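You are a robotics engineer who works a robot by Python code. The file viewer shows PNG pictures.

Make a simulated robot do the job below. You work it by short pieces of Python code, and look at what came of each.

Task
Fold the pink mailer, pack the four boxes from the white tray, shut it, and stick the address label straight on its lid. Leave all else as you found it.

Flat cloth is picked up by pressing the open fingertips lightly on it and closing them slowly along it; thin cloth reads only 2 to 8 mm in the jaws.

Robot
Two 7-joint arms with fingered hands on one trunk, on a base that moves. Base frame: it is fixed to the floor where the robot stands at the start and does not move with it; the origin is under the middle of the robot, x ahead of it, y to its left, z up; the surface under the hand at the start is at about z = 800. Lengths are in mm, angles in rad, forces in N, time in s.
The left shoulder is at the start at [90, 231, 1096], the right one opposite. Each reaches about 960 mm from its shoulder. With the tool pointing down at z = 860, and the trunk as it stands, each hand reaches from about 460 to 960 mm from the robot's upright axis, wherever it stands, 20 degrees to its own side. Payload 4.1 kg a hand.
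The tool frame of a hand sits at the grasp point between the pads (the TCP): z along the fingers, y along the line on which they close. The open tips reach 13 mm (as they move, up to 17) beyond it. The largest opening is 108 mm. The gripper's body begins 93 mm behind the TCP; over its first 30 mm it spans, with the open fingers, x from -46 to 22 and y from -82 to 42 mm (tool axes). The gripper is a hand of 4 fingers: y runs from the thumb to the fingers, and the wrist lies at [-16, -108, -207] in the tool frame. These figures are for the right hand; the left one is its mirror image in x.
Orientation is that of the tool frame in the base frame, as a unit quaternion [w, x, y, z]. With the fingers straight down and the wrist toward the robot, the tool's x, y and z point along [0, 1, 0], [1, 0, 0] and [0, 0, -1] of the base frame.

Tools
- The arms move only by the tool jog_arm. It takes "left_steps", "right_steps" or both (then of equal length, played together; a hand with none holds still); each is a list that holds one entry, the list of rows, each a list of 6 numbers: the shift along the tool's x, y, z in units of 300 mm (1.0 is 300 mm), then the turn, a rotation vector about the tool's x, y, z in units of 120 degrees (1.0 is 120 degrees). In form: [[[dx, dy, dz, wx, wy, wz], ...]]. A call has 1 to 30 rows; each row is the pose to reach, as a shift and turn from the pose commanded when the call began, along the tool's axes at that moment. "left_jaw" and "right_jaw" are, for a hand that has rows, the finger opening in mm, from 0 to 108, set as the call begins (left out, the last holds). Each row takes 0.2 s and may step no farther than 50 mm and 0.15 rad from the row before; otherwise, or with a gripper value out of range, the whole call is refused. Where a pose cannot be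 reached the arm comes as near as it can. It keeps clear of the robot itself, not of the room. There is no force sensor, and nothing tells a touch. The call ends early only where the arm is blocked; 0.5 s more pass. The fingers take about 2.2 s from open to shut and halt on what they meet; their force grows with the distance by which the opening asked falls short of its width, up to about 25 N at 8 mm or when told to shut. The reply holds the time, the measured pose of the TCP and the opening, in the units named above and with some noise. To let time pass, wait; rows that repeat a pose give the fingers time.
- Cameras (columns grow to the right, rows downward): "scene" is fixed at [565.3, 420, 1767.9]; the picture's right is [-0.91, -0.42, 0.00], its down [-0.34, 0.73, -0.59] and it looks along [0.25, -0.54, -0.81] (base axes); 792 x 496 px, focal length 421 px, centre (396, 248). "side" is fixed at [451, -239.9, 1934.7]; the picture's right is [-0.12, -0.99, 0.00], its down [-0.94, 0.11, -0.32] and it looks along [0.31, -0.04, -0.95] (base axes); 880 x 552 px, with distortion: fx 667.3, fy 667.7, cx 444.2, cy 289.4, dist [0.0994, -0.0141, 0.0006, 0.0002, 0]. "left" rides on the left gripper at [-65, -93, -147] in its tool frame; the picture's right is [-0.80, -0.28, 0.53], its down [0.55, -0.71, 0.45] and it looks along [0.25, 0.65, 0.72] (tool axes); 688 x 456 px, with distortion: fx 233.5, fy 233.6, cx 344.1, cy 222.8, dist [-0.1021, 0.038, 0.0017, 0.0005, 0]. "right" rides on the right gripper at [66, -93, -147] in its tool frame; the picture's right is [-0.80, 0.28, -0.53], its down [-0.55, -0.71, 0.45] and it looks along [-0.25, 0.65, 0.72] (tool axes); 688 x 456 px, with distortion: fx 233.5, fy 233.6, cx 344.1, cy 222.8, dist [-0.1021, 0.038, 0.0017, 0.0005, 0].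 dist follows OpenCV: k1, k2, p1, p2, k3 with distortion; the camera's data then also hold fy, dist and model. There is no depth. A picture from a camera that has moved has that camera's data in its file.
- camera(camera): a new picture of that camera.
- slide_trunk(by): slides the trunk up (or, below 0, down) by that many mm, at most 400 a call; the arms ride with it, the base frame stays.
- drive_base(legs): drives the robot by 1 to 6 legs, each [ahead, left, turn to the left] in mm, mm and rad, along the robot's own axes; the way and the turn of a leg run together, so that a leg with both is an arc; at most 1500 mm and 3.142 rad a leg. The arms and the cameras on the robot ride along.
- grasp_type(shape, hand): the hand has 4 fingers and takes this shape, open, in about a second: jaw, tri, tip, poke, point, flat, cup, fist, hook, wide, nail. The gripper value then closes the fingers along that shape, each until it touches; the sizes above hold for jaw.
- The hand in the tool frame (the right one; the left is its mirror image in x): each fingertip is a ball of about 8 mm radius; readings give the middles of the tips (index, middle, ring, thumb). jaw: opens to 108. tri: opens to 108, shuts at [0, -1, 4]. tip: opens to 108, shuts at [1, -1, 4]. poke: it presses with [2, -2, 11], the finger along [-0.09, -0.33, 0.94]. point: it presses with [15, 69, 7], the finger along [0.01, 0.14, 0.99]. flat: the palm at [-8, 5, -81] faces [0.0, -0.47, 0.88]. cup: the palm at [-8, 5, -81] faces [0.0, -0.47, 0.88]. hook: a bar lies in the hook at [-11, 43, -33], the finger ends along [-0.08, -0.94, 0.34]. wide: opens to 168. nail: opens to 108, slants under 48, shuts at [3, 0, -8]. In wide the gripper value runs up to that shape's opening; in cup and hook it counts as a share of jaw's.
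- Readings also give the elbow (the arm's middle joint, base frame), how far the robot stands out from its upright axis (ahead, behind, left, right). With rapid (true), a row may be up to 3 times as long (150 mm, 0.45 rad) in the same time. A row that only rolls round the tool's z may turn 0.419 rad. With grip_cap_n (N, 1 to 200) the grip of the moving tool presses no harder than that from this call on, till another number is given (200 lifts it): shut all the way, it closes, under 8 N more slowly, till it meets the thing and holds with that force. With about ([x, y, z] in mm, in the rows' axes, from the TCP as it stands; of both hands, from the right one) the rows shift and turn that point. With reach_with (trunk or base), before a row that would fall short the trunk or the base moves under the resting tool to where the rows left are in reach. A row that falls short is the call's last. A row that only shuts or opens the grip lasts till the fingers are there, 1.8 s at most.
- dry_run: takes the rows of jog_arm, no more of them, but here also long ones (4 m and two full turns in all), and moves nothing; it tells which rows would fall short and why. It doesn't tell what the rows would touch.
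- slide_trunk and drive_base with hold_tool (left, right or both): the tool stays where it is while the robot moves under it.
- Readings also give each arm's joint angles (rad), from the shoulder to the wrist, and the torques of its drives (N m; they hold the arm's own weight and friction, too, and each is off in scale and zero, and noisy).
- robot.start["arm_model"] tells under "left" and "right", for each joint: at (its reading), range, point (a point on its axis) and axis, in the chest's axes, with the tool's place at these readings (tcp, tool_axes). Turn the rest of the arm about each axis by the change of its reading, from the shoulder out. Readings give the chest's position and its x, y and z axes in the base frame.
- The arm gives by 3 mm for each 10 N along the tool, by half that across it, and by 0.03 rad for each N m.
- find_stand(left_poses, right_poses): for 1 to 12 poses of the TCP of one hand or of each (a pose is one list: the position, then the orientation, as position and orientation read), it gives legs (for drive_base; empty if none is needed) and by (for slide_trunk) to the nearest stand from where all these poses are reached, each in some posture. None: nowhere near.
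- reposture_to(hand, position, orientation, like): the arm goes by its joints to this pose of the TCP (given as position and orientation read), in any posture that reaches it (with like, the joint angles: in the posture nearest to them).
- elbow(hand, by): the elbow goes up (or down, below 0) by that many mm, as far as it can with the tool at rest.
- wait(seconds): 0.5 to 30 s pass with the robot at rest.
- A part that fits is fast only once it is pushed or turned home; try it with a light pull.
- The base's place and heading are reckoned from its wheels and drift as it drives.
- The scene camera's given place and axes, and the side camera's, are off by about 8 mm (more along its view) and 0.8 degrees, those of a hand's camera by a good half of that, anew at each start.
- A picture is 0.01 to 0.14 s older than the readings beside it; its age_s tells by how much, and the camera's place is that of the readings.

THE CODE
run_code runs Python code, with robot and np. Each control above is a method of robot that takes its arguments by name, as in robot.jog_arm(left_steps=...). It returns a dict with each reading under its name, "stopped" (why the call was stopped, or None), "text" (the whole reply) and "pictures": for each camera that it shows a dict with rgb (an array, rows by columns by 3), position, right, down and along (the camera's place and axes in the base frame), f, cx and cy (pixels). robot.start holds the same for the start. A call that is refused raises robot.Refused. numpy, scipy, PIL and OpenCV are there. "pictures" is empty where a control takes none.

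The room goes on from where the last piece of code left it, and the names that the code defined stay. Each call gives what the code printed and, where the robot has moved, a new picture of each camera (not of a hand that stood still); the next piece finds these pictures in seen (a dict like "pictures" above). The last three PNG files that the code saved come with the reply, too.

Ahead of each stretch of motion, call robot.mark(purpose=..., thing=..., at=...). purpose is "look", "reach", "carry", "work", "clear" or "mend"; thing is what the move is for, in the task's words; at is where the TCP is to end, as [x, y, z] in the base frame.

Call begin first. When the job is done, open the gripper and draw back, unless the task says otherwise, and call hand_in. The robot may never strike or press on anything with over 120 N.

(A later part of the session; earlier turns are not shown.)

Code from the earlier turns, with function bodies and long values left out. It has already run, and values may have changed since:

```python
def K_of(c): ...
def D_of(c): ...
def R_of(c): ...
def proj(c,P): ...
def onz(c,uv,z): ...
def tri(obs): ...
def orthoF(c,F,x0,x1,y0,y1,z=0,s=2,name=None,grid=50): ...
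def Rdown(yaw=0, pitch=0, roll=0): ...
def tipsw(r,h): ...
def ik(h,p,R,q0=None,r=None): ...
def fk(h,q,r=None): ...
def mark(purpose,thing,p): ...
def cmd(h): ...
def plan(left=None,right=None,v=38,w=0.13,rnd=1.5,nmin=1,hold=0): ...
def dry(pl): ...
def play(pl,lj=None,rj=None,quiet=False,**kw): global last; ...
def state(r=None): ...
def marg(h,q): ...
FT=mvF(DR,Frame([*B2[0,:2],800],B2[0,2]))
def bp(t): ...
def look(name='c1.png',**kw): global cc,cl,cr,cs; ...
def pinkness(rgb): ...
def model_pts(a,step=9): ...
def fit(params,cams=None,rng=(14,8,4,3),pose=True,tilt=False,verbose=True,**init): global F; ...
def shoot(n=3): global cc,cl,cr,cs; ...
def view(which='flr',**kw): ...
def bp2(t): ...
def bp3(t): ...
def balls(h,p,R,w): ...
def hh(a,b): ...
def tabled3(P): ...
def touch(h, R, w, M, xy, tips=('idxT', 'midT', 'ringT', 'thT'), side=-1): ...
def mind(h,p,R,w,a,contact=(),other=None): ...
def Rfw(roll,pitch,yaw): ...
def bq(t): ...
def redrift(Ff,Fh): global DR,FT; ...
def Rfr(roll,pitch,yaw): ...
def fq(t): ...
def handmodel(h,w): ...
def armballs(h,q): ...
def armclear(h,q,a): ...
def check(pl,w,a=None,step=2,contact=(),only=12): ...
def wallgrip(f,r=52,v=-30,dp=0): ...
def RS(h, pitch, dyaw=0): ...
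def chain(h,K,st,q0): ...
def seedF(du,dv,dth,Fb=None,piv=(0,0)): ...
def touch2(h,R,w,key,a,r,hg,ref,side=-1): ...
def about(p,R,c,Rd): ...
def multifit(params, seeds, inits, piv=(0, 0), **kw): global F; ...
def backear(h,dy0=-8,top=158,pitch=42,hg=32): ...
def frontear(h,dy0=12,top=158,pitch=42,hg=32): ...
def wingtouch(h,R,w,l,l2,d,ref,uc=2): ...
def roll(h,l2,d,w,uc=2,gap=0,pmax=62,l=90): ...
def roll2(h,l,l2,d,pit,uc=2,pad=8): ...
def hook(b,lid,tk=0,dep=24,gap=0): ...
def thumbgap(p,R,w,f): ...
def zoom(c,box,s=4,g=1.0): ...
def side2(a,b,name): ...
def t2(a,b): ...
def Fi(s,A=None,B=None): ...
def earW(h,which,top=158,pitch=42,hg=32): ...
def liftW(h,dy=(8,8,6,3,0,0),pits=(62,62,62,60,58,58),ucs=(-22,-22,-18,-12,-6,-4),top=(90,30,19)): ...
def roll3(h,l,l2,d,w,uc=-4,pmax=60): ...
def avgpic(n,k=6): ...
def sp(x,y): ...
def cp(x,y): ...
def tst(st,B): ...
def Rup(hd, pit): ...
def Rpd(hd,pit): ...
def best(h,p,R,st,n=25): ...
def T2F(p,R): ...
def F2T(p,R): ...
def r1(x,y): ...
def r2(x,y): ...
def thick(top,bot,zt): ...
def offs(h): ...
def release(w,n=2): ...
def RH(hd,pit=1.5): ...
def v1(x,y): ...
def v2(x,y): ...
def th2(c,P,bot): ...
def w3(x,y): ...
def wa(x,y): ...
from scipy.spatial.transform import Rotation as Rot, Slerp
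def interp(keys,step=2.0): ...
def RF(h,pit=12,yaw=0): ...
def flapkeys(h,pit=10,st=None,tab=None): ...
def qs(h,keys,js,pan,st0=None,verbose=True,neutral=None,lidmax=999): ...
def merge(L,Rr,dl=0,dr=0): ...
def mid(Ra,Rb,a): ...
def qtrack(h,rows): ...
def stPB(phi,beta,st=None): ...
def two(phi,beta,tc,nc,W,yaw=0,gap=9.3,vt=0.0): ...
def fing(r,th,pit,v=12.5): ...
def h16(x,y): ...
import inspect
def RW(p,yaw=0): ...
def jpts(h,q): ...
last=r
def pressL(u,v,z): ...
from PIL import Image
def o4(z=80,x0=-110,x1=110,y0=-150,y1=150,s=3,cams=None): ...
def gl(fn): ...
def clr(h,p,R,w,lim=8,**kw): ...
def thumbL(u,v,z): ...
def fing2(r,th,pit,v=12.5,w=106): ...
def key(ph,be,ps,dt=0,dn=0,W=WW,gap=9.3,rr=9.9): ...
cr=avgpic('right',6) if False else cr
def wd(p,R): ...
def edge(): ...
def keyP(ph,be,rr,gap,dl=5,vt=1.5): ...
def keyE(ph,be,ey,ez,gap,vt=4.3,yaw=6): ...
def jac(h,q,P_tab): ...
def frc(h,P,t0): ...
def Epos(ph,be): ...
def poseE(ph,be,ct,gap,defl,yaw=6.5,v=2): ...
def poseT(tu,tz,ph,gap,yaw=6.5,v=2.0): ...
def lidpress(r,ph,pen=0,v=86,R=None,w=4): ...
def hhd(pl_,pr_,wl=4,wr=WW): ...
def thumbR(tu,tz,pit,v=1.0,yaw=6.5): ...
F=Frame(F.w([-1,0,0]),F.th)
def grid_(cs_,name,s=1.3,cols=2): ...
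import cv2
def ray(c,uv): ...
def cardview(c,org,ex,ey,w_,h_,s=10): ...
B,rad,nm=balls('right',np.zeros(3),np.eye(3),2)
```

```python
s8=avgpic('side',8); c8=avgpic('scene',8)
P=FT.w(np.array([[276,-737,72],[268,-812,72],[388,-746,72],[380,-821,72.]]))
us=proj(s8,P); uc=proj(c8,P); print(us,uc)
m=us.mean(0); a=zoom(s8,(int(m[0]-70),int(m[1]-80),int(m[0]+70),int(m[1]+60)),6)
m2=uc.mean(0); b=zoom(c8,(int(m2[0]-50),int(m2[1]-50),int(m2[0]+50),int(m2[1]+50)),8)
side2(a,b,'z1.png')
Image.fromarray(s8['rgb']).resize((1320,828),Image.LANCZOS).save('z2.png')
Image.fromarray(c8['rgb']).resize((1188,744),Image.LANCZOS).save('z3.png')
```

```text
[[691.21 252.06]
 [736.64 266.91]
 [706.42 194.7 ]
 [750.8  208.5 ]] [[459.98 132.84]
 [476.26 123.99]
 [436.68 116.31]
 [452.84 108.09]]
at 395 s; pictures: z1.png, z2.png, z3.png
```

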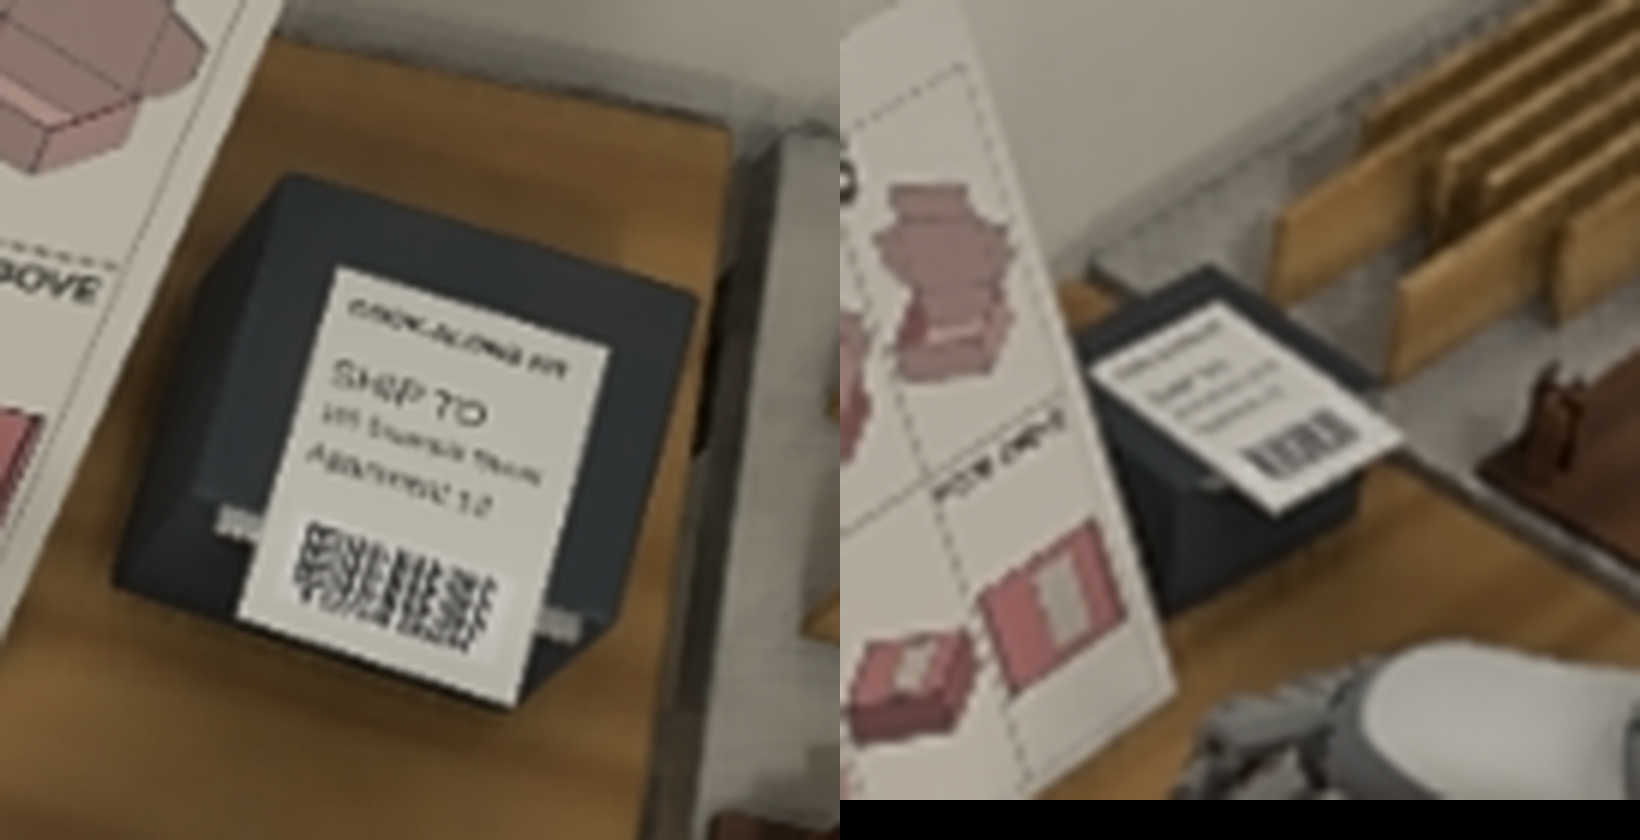

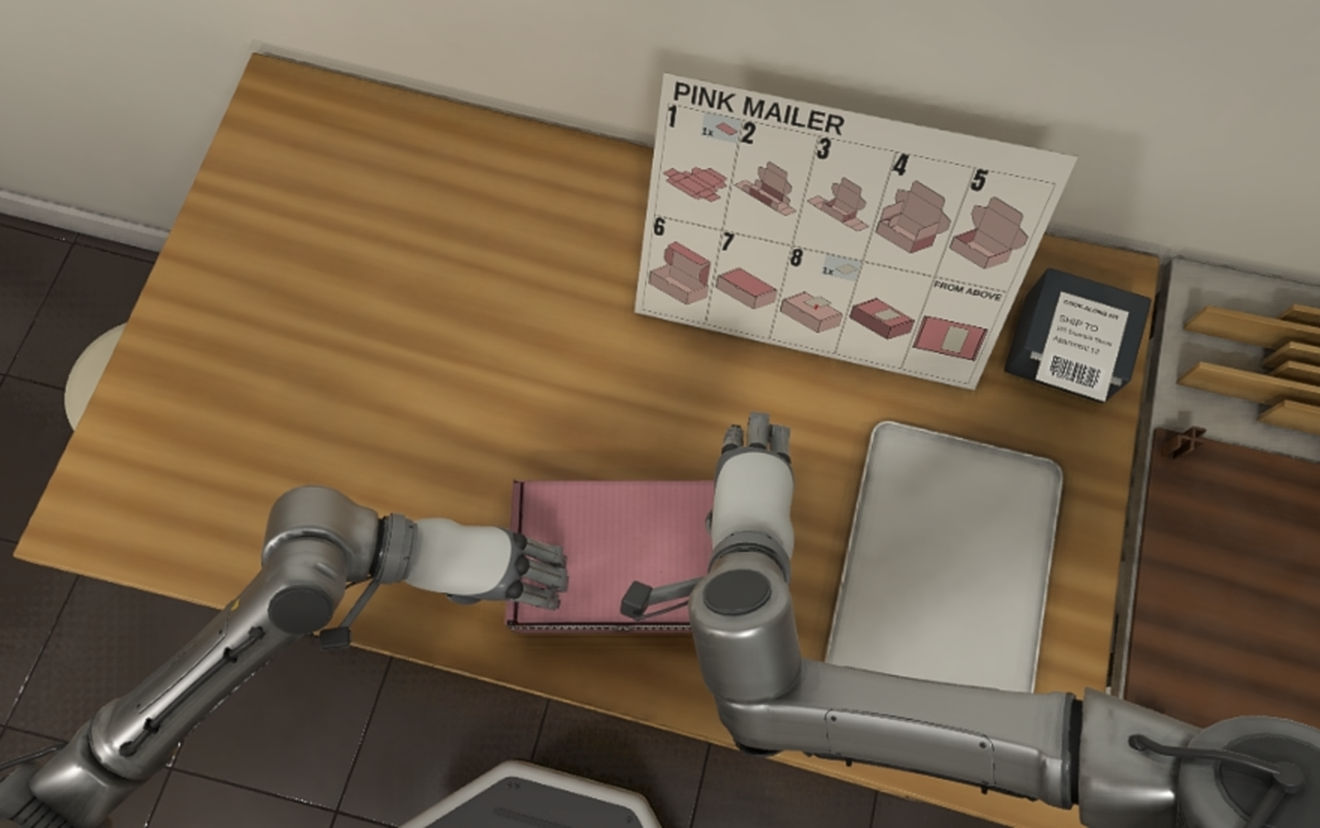

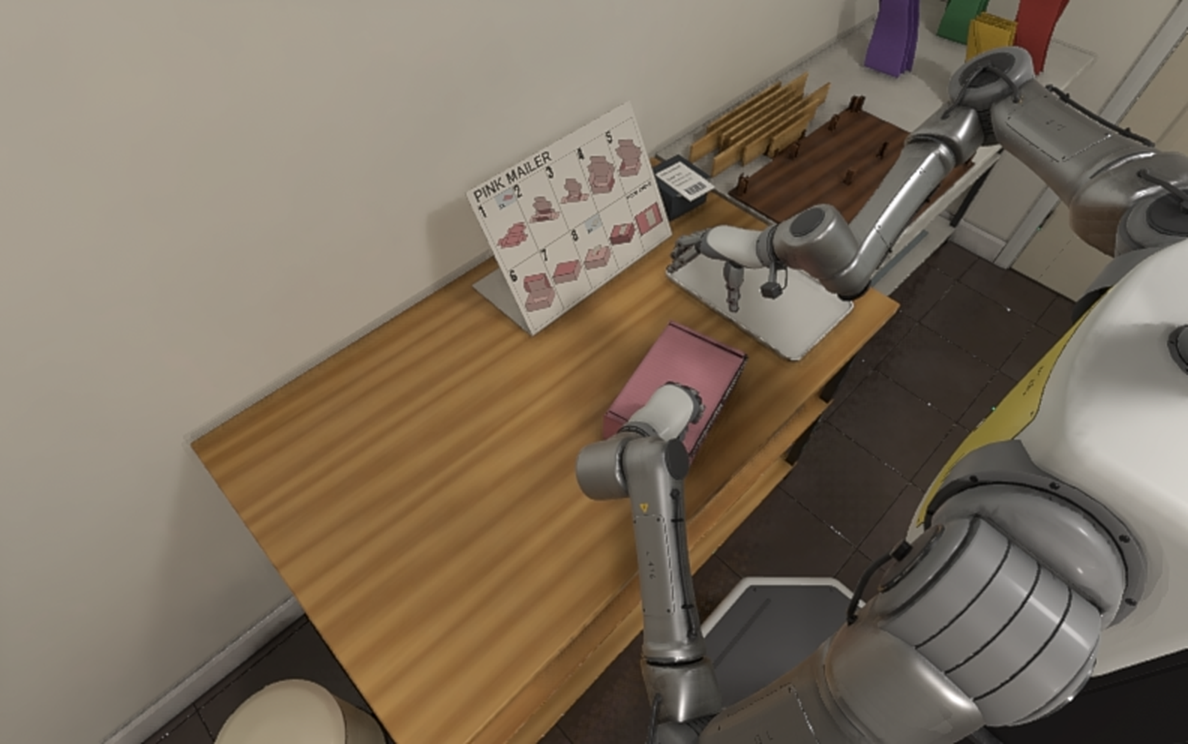

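```python
HD=-5.3
def LP(back,dz=0,pit=6,side=0):
    a=np.radians(HD); d=np.array([np.cos(a),np.sin(a),0]); s=np.array([-np.sin(a),np.cos(a),0])
    p=np.array([272,-774.5,72.])-back*d+side*s+[0,0,dz]
    return T2F(p,Rup(HD,pit))
q0=np.array(last['right_joint angles'])
pp,Rp=LP(70,25,10)
qg=np.array([0.84,0.84,-1.49,0.93,0.27,-0.26,-1.61])
qp,e,er=ik('right',pp,Rp,qg); print(qp.round(2),e,er)
for a in np.linspace(0,1,11):
    q=q0+(qp-q0)*a; J_=jpts('right',q); print(round(a,1),J_[-1].round(0),'wrist',J_[5].round(0),'elbow',J_[3].round(0))
```

```text
[ 0.76  1.08 -1.41  1.41  0.27 -0.5  -1.63] 0.0002806836527568019 2.4811016605266545e-06
0.0 [  17. -439.  208.] wrist [-130. -468.  388.] elbow [-177. -790.  484.]
0.1 [  37. -468.  186.] wrist [-106. -482.  371.] elbow [-184. -795.  475.]
0.2 [  59. -500.  168.] wrist [ -82. -498.  355.] elbow [-191. -799.  466.]
0.3 [  81. -534.  153.] wrist [ -60. -518.  338.] elbow [-198. -804.  457.]
0.4 [ 104. -569.  141.] wrist [ -41. -541.  322.] elbow [-206. -809.  449.]
0.5 [ 127. -605.  131.] wrist [ -23. -567.  307.] elbow [-214. -814.  441.]
0.6 [ 148. -640.  123.] wrist [  -8. -596.  292.] elbow [-222. -818.  433.]
0.7 [ 167. -673.  116.] wrist [   4. -628.  277.] elbow [-231. -823.  426.]
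0.8 [ 183. -706.  110.] wrist [  13. -662.  264.] elbow [-240. -827.  420.]
0.9 [ 195. -737.  104.] wrist [  18. -697.  251.] elbow [-249. -831.  413.]
1.0 [ 202. -768.   97.] wrist [  20. -735.  240.] elbow [-258. -835.  407.]
at 395 s; pictures: none, as the robot has not moved
```

```python
p0,R0=cmd('right'); pf,Rf0,_=fk('right',q0); dp0=p0-pf; dR0=R0@Rf0.T
wps=[]
for a in np.linspace(0.1,1,10):
    p,R,_=fk('right',q0+(qp-q0)*a)
    wps.append((p+dp0*(1-a),Rot.from_rotvec(Rot.from_matrix(dR0).as_rotvec()*(1-a)).as_matrix()@R))
wps[-1]=(pp,Rp)
pR=plan(right=wps,w=0.135)['right']
RL30=RS('left',30)
pL=plan(left=[((-30,90,125),RL30,15),((45,85,125),RL30,15)])['left']
pl=merge(pL,pR)
qtrack('right',pl['right']); qtrack('left',pl['left'][:12])
for i,(p,R) in enumerate(pl['right']):
    if i%3==0 or i==len(pl['right'])-1:
        w=108 if i<4 else max(24,108-(i-3)*9)
        B,rad,nm=balls('right',p,R,w); Bt=FT.l(F.w(B))
        print(i,F2T(p,R)[0].round(0),'minz',round((Bt[:,2]-rad).min()),'maxu',round((Bt[:,0]+rad).max()),clr('right',p,R,w,lim=30))
check(pl,{'left':4,'right':60},only=10)
dry(pl)
```

```text
right 0 [ 0.75  0.91 -1.24  2.26  0.13 -1.39  1.43] 0.35
right 3 [ 0.72  0.91 -1.19  2.15  0.15 -1.29  0.98] 0.46
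right 6 [ 0.7   0.93 -1.18  2.04  0.18 -1.18  0.54] 0.57
right 9 [ 0.67  0.93 -1.13  1.93  0.21 -1.08  0.07] 0.68
right 12 [ 0.63  0.93 -1.08  1.81  0.25 -0.98 -0.41] 0.8
right 15 [ 0.6   0.94 -1.05  1.7   0.28 -0.88 -0.89] 0.91
right 18 [ 0.63  0.99 -1.13  1.59  0.31 -0.75 -1.27] 1.02
right 21 [ 0.71  1.06 -1.3   1.47  0.3  -0.58 -1.56] 0.97
right 23 [ 0.75  1.08 -1.4   1.42  0.28 -0.5  -1.65] 0.92
left 0 [ 0.15  0.58 -0.6   2.14  1.24 -0.86 -0.69] 0.47
left 3 [ 0.25  0.69 -0.68  2.13  1.23 -0.71 -0.56] 0.48
left 6 [ 0.33  0.69 -0.67  2.02  1.36 -0.71 -0.64] 0.59
left 9 [ 0.35  0.67 -0.64  1.96  1.4  -0.74 -0.69] 0.65
left 11 [ 0.35  0.67 -0.64  1.96  1.4  -0.74 -0.69] 0.65
0 [  22. -444.  202.] minz 175 maxu 97 []
3 [  48. -482.  175.] minz 157 maxu 123 []
6 [  77. -526.  154.] minz 135 maxu 138 []
9 [ 107. -573.  138.] minz 112 maxu 154 []
12 [ 137. -620.  126.] minz 99 maxu 172 []
15 [ 163. -666.  117.] minz 86 maxu 192 []
18 [ 185. -709.  109.] minz 70 maxu 205 []
21 [ 199. -751.  101.] minz 56 maxu 216 []
23 [ 202. -768.   97.] minz 50 maxu 220 []
rows 24 every row is in reach
left fingertips at the last pose, as now bent (base frame): [[730.0, -138.0, 926.0], [748.0, -140.0, 926.0], [765.0, -140.0, 930.0], [739.0, -120.0, 917.0]]
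right fingertips at the last pose, as now bent (base frame): [[746.0, -696.0, 837.0], [754.0, -680.0, 836.0], [758.0, -662.0, 836.0], [770.0, -690.0, 957.0]]
at 395 s; pictures: scene, side
```

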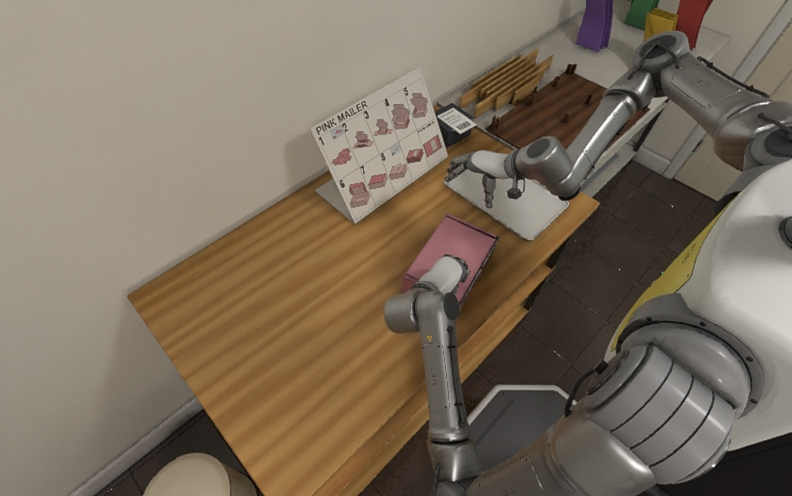

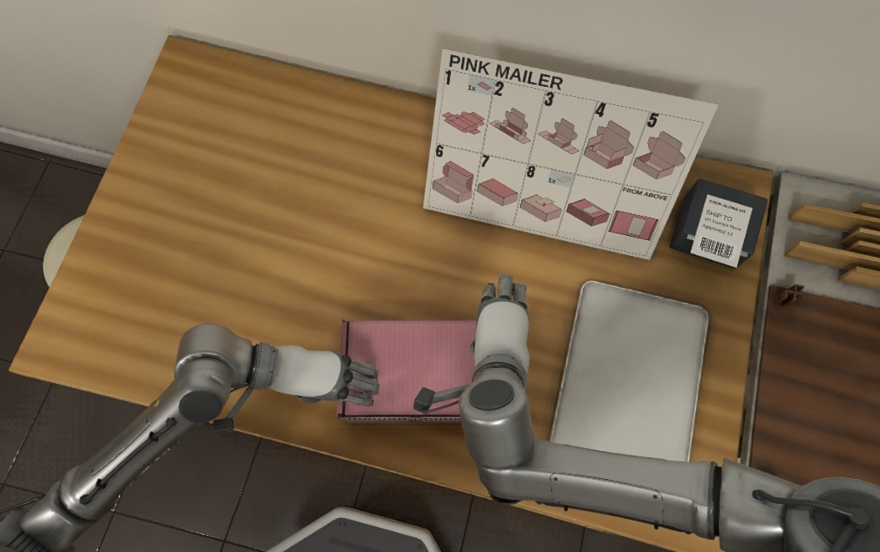

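```python
mark('reach','address label',pp)
r=play(pl,rj=24,quiet=True); state()
shoot()
Image.fromarray(cr['rgb']).resize((1376,912),Image.LANCZOS).save('z1.png')
```

```text
left at [ 45.21  84.76 124.4 ] off [ 0.21 -0.24 -0.6 ] rot [ 0.4  -0.14 -0.29] w 3.9 
   q [ 0.22  0.42 -0.36  1.97  1.28 -1.07 -0.77] tq [13.07  3.85  4.5   9.83  0.14  0.71  0.28] 
   tips [[-7.9, 10.0, 5.0], [9.7, 10.4, 5.5], [27.2, 10.6, -0.5], [-1.1, -10.6, 2.7]]
right at [ 115.76 -473.62   97.1 ] off [0.3  0.86 0.1 ] rot [ 0.17  0.1  -0.06] w 23.8 
   q [ 1.25  1.05 -2.27  1.31 -0.32 -0.32 -0.51] tq [21.04  8.75  5.22 -1.45  0.17 -0.68 -0.06] 
   tips [[7.9, 18.9, 4.2], [-10.3, 20.3, 3.5], [-26.4, 21.0, 0.1], [-1.7, -19.8, 3.0]]
at 401 s; pictures: scene, right, left, side, z1.png
```

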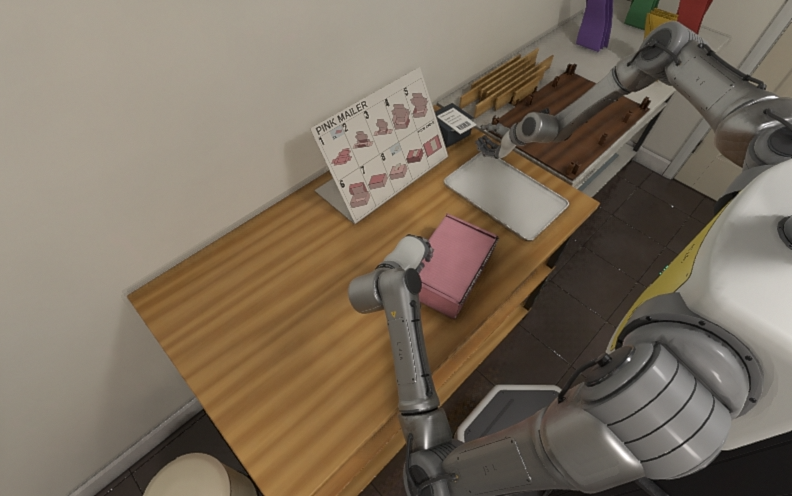

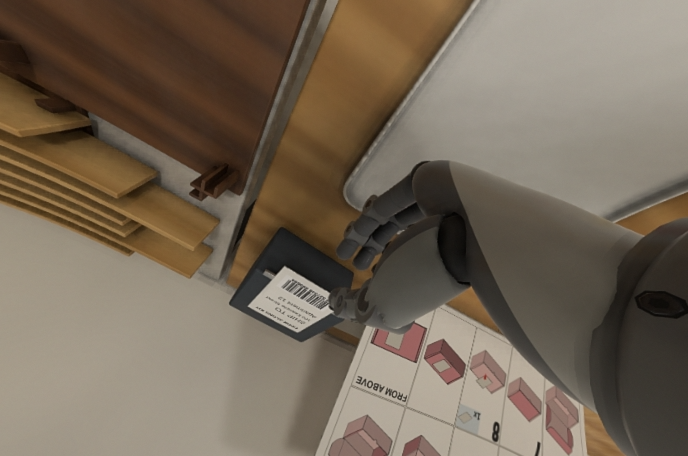

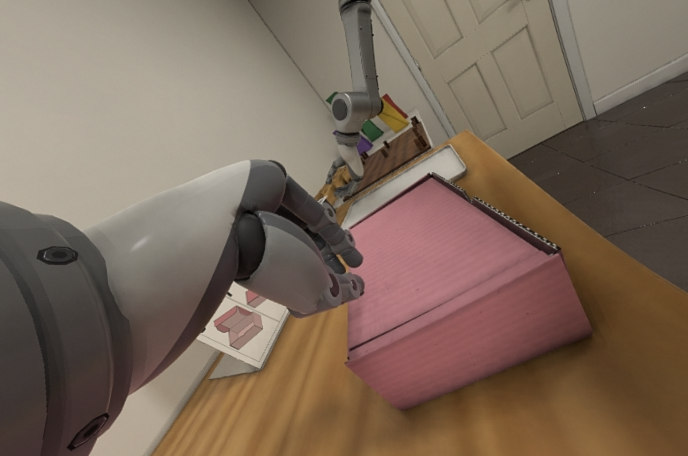

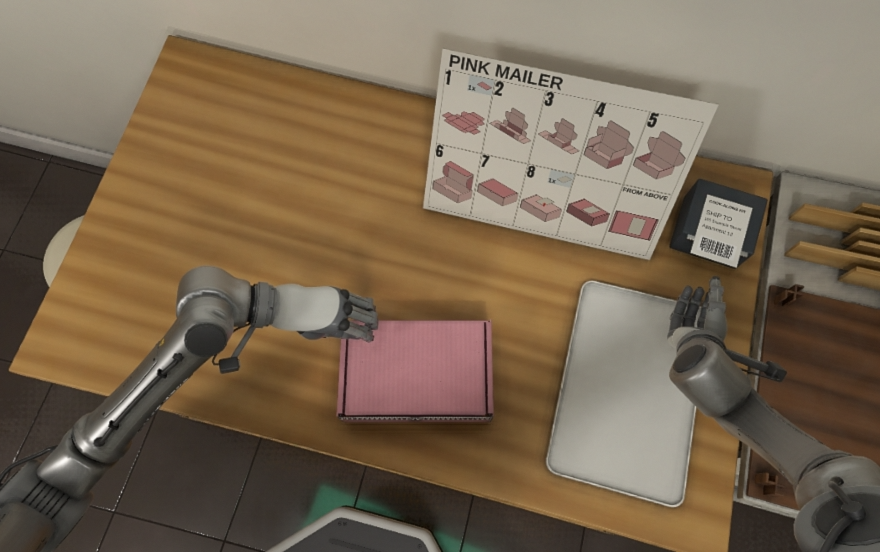

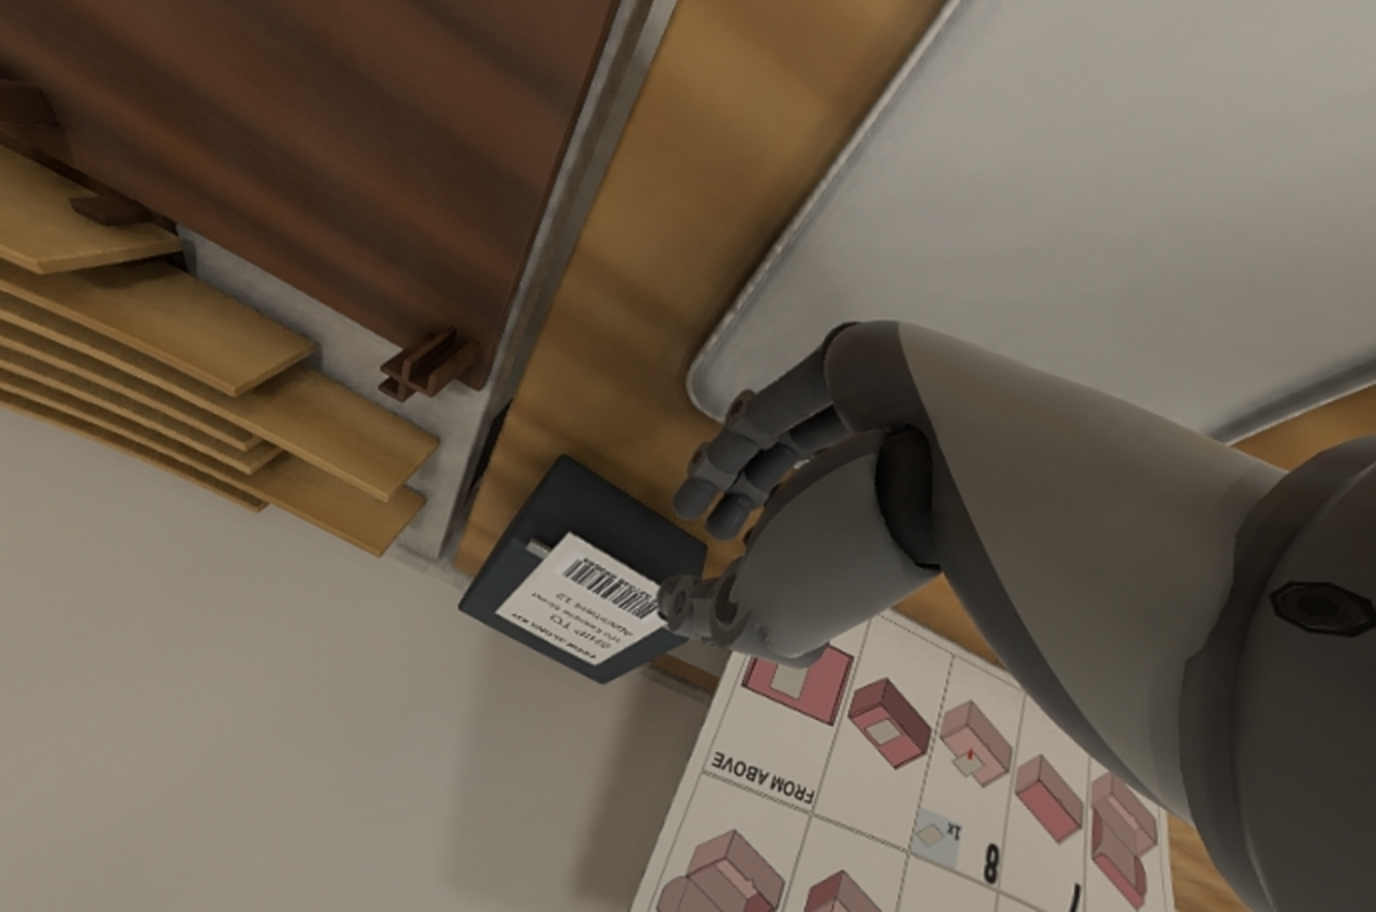

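```python
print(jpts('right',np.array(last['right_joint angles'])).round(0)); print(FT.l(last['right_elbow']) if 'right_elbow' in last else [k for k in last])
r8=avgpic('right',6); s8=avgpic('side',6); c8=avgpic('scene',6)
def marks(c,box,s,P,g=1.0):
    im=np.array(zoom(c,box,s,g)).copy()
    for uv in proj(c,P):
        cv2.drawMarker(im,(int(round((uv[0]+0.5-box[0])*s)),int(round((uv[1]+0.5-box[1])*s))),(255,0,0),cv2.MARKER_CROSS,11,1)
    return Image.fromarray(im)
marks(r8,(220,215,380,350),8,P,1.5).save('z1.png')
side2(marks(s8,(660,170,780,290),7,P),marks(c8,(425,90,505,170),10,P),'z2.png')
```

```text
[[-478. -464.  527.]
 [-457. -534.  541.]
 [-377. -616.  539.]
 [-182. -799.  504.]
 [-114. -811.  418.]
 [  18. -732.  242.]
 [  55. -736.  202.]
 [ 200. -766.   99.]]
[-182.25 -800.46  504.3 ]
at 401 s; pictures: z1.png, z2.png
```

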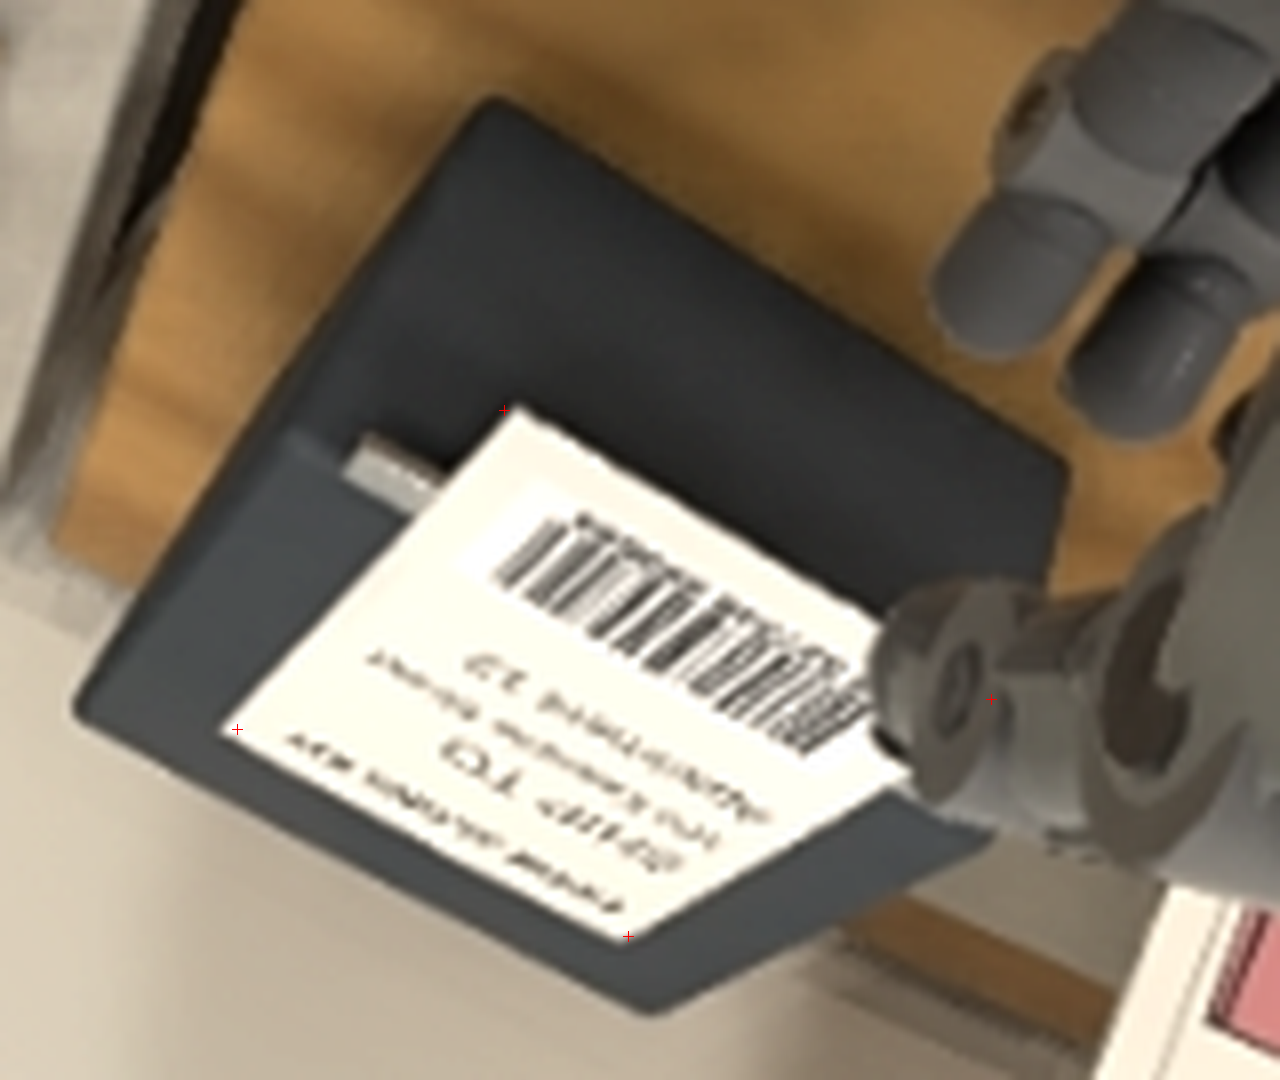

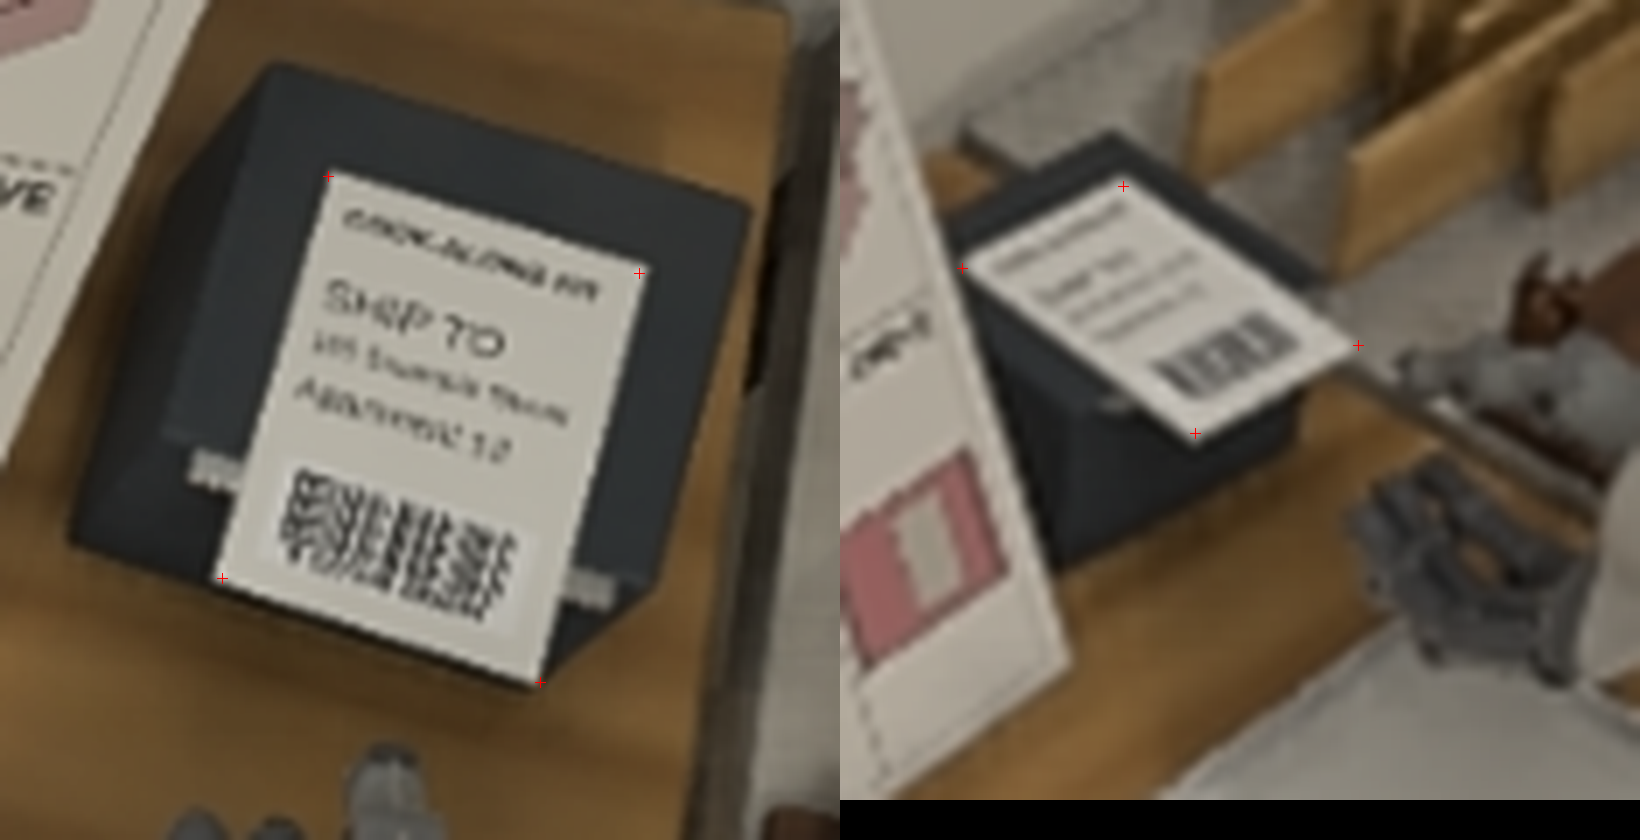

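```python
def zp(box,s,p): return np.array([box[0]+p[0]/s-0.5,box[1]+p[1]/s-0.5])
bR=(220,215); bS=(660,170); bC=(425,90)
obs={'FR':[(r8,zp(bR,8,(513,404))),(s8,zp(bS,7,(540,686))),(c8,zp(bC,10,(518,350)))],
'BR':[(r8,zp(bR,8,(219,732))),(s8,zp(bS,7,(651,267))),(c8,zp(bC,10,(288,178)))],
'BL':[(r8,zp(bR,8,(625,945))),(s8,zp(bS,7,(331,169))),(c8,zp(bC,10,(120,262)))],
'FL':[(s8,zp(bS,7,(213,580))),(c8,zp(bC,10,(360,443)))],
'barR':[(r8,zp(bR,8,(360,445))),(s8,zp(bS,7,(610,608)))],
'topFR':[(r8,zp(bR,8,(292,430))),(s8,zp(bS,7,(655,590)))],
'botFR':[(r8,zp(bR,8,(497,95))),(s8,zp(bS,7,(535,693)))],
'topBR':[(r8,zp(bR,8,(72,712))),(s8,zp(bS,7,(752,208))),(c8,zp(bC,10,(272,130)))],
'topBL':[(r8,zp(bR,8,(650,1017))),(s8,zp(bS,7,(272,60)))]}
LC={}
for k,o in obs.items():
    p,res=tri(o); LC[k]=FT.l(p); print(k,LC[k].round(1),res)
for z in (68,70,72):
    print(z,[FT.l(onz(r8,obs[k][0][1][None],FT.w([0,0,z])[2])[0]).round(1) for k in ('FR','BR','BL')])
t=tipsw(last,'right'); print(FT.l(np.array(t)).round(1)); print(proj(r8,np.array(t)), [zp(bR,8,(1000,290)),zp(bR,8,(1135,370))])
```

```text
Traceback (most recent call last):
  File "code259", line 3, in ray
    a=onz(c,uv,900.); return a
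  File "code2", line 22, in onz
    d=ray(c,uv); t=(z-c['position'][2])/d[:,2]; return c['position']+d*t[:,None]
  File "code259", line 3, in ray
    a=onz(c,uv,900.); return a
  File "code2", line 22, in onz
    d=ray(c,uv); t=(z-c['position'][2])/d[:,2]; return c['position']+d*t[:,None]
RecursionError: maximum recursion depth exceeded
at 401 s; pictures: none, as the robot has not moved
```

```python
def ray(c,uv):
    uv=np.asarray(uv,float).reshape(-1,1,2)
    n=cv2.undistortPointsIter(uv,K_of(c),np.array(D_of(c),float),None,None,(cv2.TERM_CRITERIA_COUNT|cv2.TERM_CRITERIA_EPS,100,1e-10)).reshape(-1,2)
    d=np.c_[n,np.ones(len(n))]@np.linalg.inv(R_of(c)).T
    return d/np.linalg.norm(d,axis=1,keepdims=True)
print(onz(r8,proj(r8,P),P[0,2])-P)
LC={}
for k,o in obs.items():
    p,res=tri(o); LC[k]=FT.l(p); print(k,LC[k].round(1),res)
for z in (68,70,72):
    print(z,[FT.l(onz(r8,obs[k][0][1][None],FT.w([0,0,z])[2])[0]).round(1) for k in ('FR','BR','BL')])
t=tipsw(last,'right'); print(FT.l(np.array(t)).round(1)); print(proj(r8,np.array(t)), [zp(bR,8,(1000,290)),zp(bR,8,(1135,370))])
```

```text
[[-0. -0.  0.]
 [-0.  0.  0.]
 [-0.  0.  0.]
 [-0.  0.  0.]]
FR [ 267.3 -811.8   70.9] [array([-0.3, -0.3]), array([-0.4, -0. ]), array([ 0. , -0.1])]
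BR [ 380.8 -823.2   73.7] [array([-0. ,  0.2]), array([0.2, 0.3]), array([-0.1,  0. ])]
BL [ 389.1 -745.9   73.6] [array([-0.2,  0.2]), array([0. , 0.1]), array([-0. ,  0.1])]
FL [ 273.9 -735.5   71.1] [array([0. , 0.8]), array([-0.3, -0.2])]
barR [ 291.3 -825.5   70.9] [array([-0.1,  0. ]), array([-0.1,  0. ])]
topFR [ 299.1 -835.    69.1] [array([-0.8,  0. ]), array([-0.5,  0.1])]
botFR [ 298.6 -835.6   -1.5] [array([-1. ,  0.1]), array([-0.8,  0.2])]
topBR [ 406.  -846.    69.6] [array([ 0.7, -0.2]), array([ 0.4, -0.3]), array([ 0.1, -0.1])]
topBL [ 417.7 -729.1   70.7] [array([ 0.5, -0.1]), array([ 0.4, -0.2])]
68 [array([ 271.6, -811.2,   68. ]), array([ 393.1, -823.3,   68. ]), array([ 401.2, -742.8,   68. ])]
70 [array([ 268.8, -811.4,   70. ]), array([ 388.6, -823.3,   70. ]), array([ 396.5, -743.9,   70. ])]
72 [array([ 266. , -811.5,   72. ]), array([ 384.1, -823.3,   72. ]), array([ 391.9, -745. ,   72. ])]
[[ 202.4 -775.    77.7]
 [ 203.2 -756.8   76.5]
 [ 201.2 -740.5   76.5]
 [ 208.9 -766.1  116.1]]
[[346.31 251.59]
 [364.59 261.26]
 [381.91 268.86]
 [342.69 299.79]] [array([344.5 , 250.75]), array([361.38, 260.75])]
at 401 s; pictures: none, as the robot has not moved
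```

```python
HD=-5.45
def LP(back,dz=0,pit=10,side=0):
    a=np.radians(HD); d=np.array([np.cos(a),np.sin(a),0]); s=np.array([-np.sin(a),np.cos(a),0])
    p=np.array([270.6,-773.6,71.3])-back*d+side*s+[0,0,dz]
    return T2F(p,Rup(HD,pit))
pl=plan(right=[(*LP(26,1),18),(*LP(-7,0.3),10)])
qtrack('right',pl['right'])
B,rad,nm=balls('right',*pl['right'][-1],24); Bt=FT.l(F.w(B))
for b,r_,n in zip(Bt,rad,nm):
    if b[2]-r_<40: print(n,b.round(0),r_)
dry(pl)
```

```text
right 0 [ 0.81  1.08 -1.49  1.39  0.25 -0.47 -1.56] 0.89
right 3 [ 0.82  0.95 -1.47  1.17  0.36 -0.39 -1.69] 0.67
right 6 [ 0.89  0.89 -1.54  1.03  0.47 -0.32 -1.75] 0.53
right 7 [ 0.89  0.88 -1.55  1.01  0.49 -0.32 -1.76] 0.51
idx1 [ 202. -779.   49.] 9.666666666666666
idx1 [ 210. -779.   47.] 9.5
idx1 [ 218. -780.   45.] 9.333333333333334
idx1 [ 226. -780.   42.] 9.166666666666666
idx1 [ 234. -781.   40.] 9.0
idx2 [ 234. -781.   40.] 9.0
idx2 [ 243. -781.   42.] 8.666666666666666
idx2 [ 252. -781.   43.] 8.333333333333334
idx2 [ 262. -782.   44.] 8.0
idx3 [ 262. -782.   44.] 8.0
mid1 [ 192. -756.   48.] 9.833333333333334
mid1 [ 200. -757.   45.] 9.666666666666666
mid1 [ 207. -758.   43.] 9.5
mid1 [ 215. -758.   40.] 9.333333333333334
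mid1 [ 223. -759.   37.] 9.166666666666666
mid1 [ 230. -760.   34.] 9.0
mid2 [ 230. -760.   34.] 9.0
mid2 [ 240. -761.   36.] 8.666666666666666
mid2 [ 250. -762.   38.] 8.333333333333334
mid2 [ 260. -763.   39.] 8.0
mid3 [ 260. -763.   39.] 8.0
mid3 [ 273. -764.   48.] 8.0
ring1 [ 204. -736.   48.] 9.666666666666666
ring1 [ 212. -737.   45.] 9.5
ring1 [ 220. -738.   43.] 9.333333333333334
ring1 [ 227. -739.   40.] 9.166666666666666
ring1 [ 235. -740.   37.] 9.0
ring2 [ 235. -740.   37.] 9.0
ring2 [ 243. -742.   39.] 8.666666666666666
ring2 [ 252. -743.   41.] 8.333333333333334
ring2 [ 260. -744.   43.] 8.0
ring3 [ 260. -744.   43.] 8.0
rows 8 every row is in reach
right fingertips at the last pose, as now bent (base frame): [[821.0, -731.0, 852.0], [829.0, -714.0, 851.0], [833.0, -697.0, 852.0], [831.0, -725.0, 891.0]]
at 401 s; pictures: scene, side
```

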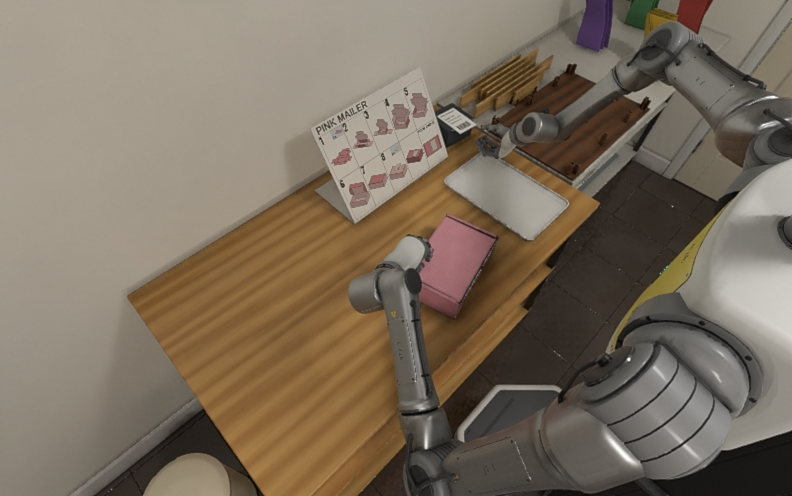

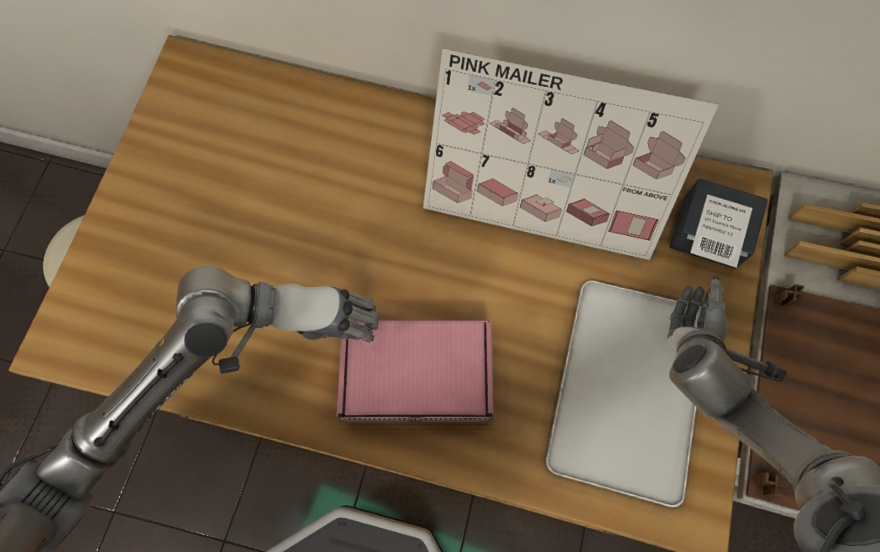

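```python
mark('reach','address label',LP(-7)[0])
r=play(pl,quiet=True); state()
r8=avgpic('right',5); s8=avgpic('side',4); c8=avgpic('scene',4)
P=FT.w(np.array([LC[k] for k in ('FR','BR','BL','FL','barR')]))
marks(r8,(230,190,430,360),6,P,1.5).save('z1.png')
side2(marks(s8,(660,190,780,310),7,P),marks(c8,(425,90,515,170),10,P),'z2.png')
print(FT.l(np.array(tipsw(last,'right'))).round(1))
```

```text
left at [ 45.11  84.85 124.5 ] off [ 0.11 -0.15 -0.5 ] rot [ 0.4  -0.14 -0.29] w 3.9 
   q [ 0.22  0.42 -0.36  1.97  1.28 -1.07 -0.77] tq [12.93  3.77  4.54  9.86  0.16  0.68  0.25] 
   tips [[-7.9, 10.0, 5.0], [9.7, 10.4, 5.5], [27.2, 10.6, -0.5], [-1.1, -10.6, 2.7]]
right at [ 187.22 -498.36   71.2 ] off [ 0.67  1.65 -0.4 ] rot [0.17 0.1  0.09] w 23.8 
   q [ 1.11  0.87 -2.1   0.86 -0.32 -0.07 -0.54] tq [22.85 10.69  5.19 -2.72  0.44 -0.54 -0.1 ] 
   tips [[7.9, 18.9, 4.2], [-10.3, 20.3, 3.5], [-26.4, 21.0, 0.1], [-1.7, -19.8, 3.0]]
[[ 277.9 -780.4   51.8]
 [ 278.6 -762.2   50.6]
 [ 276.7 -745.8   50.6]
 [ 284.4 -771.4   90.2]]
at 403 s; pictures: scene, right, side, z1.png, z2.png
```

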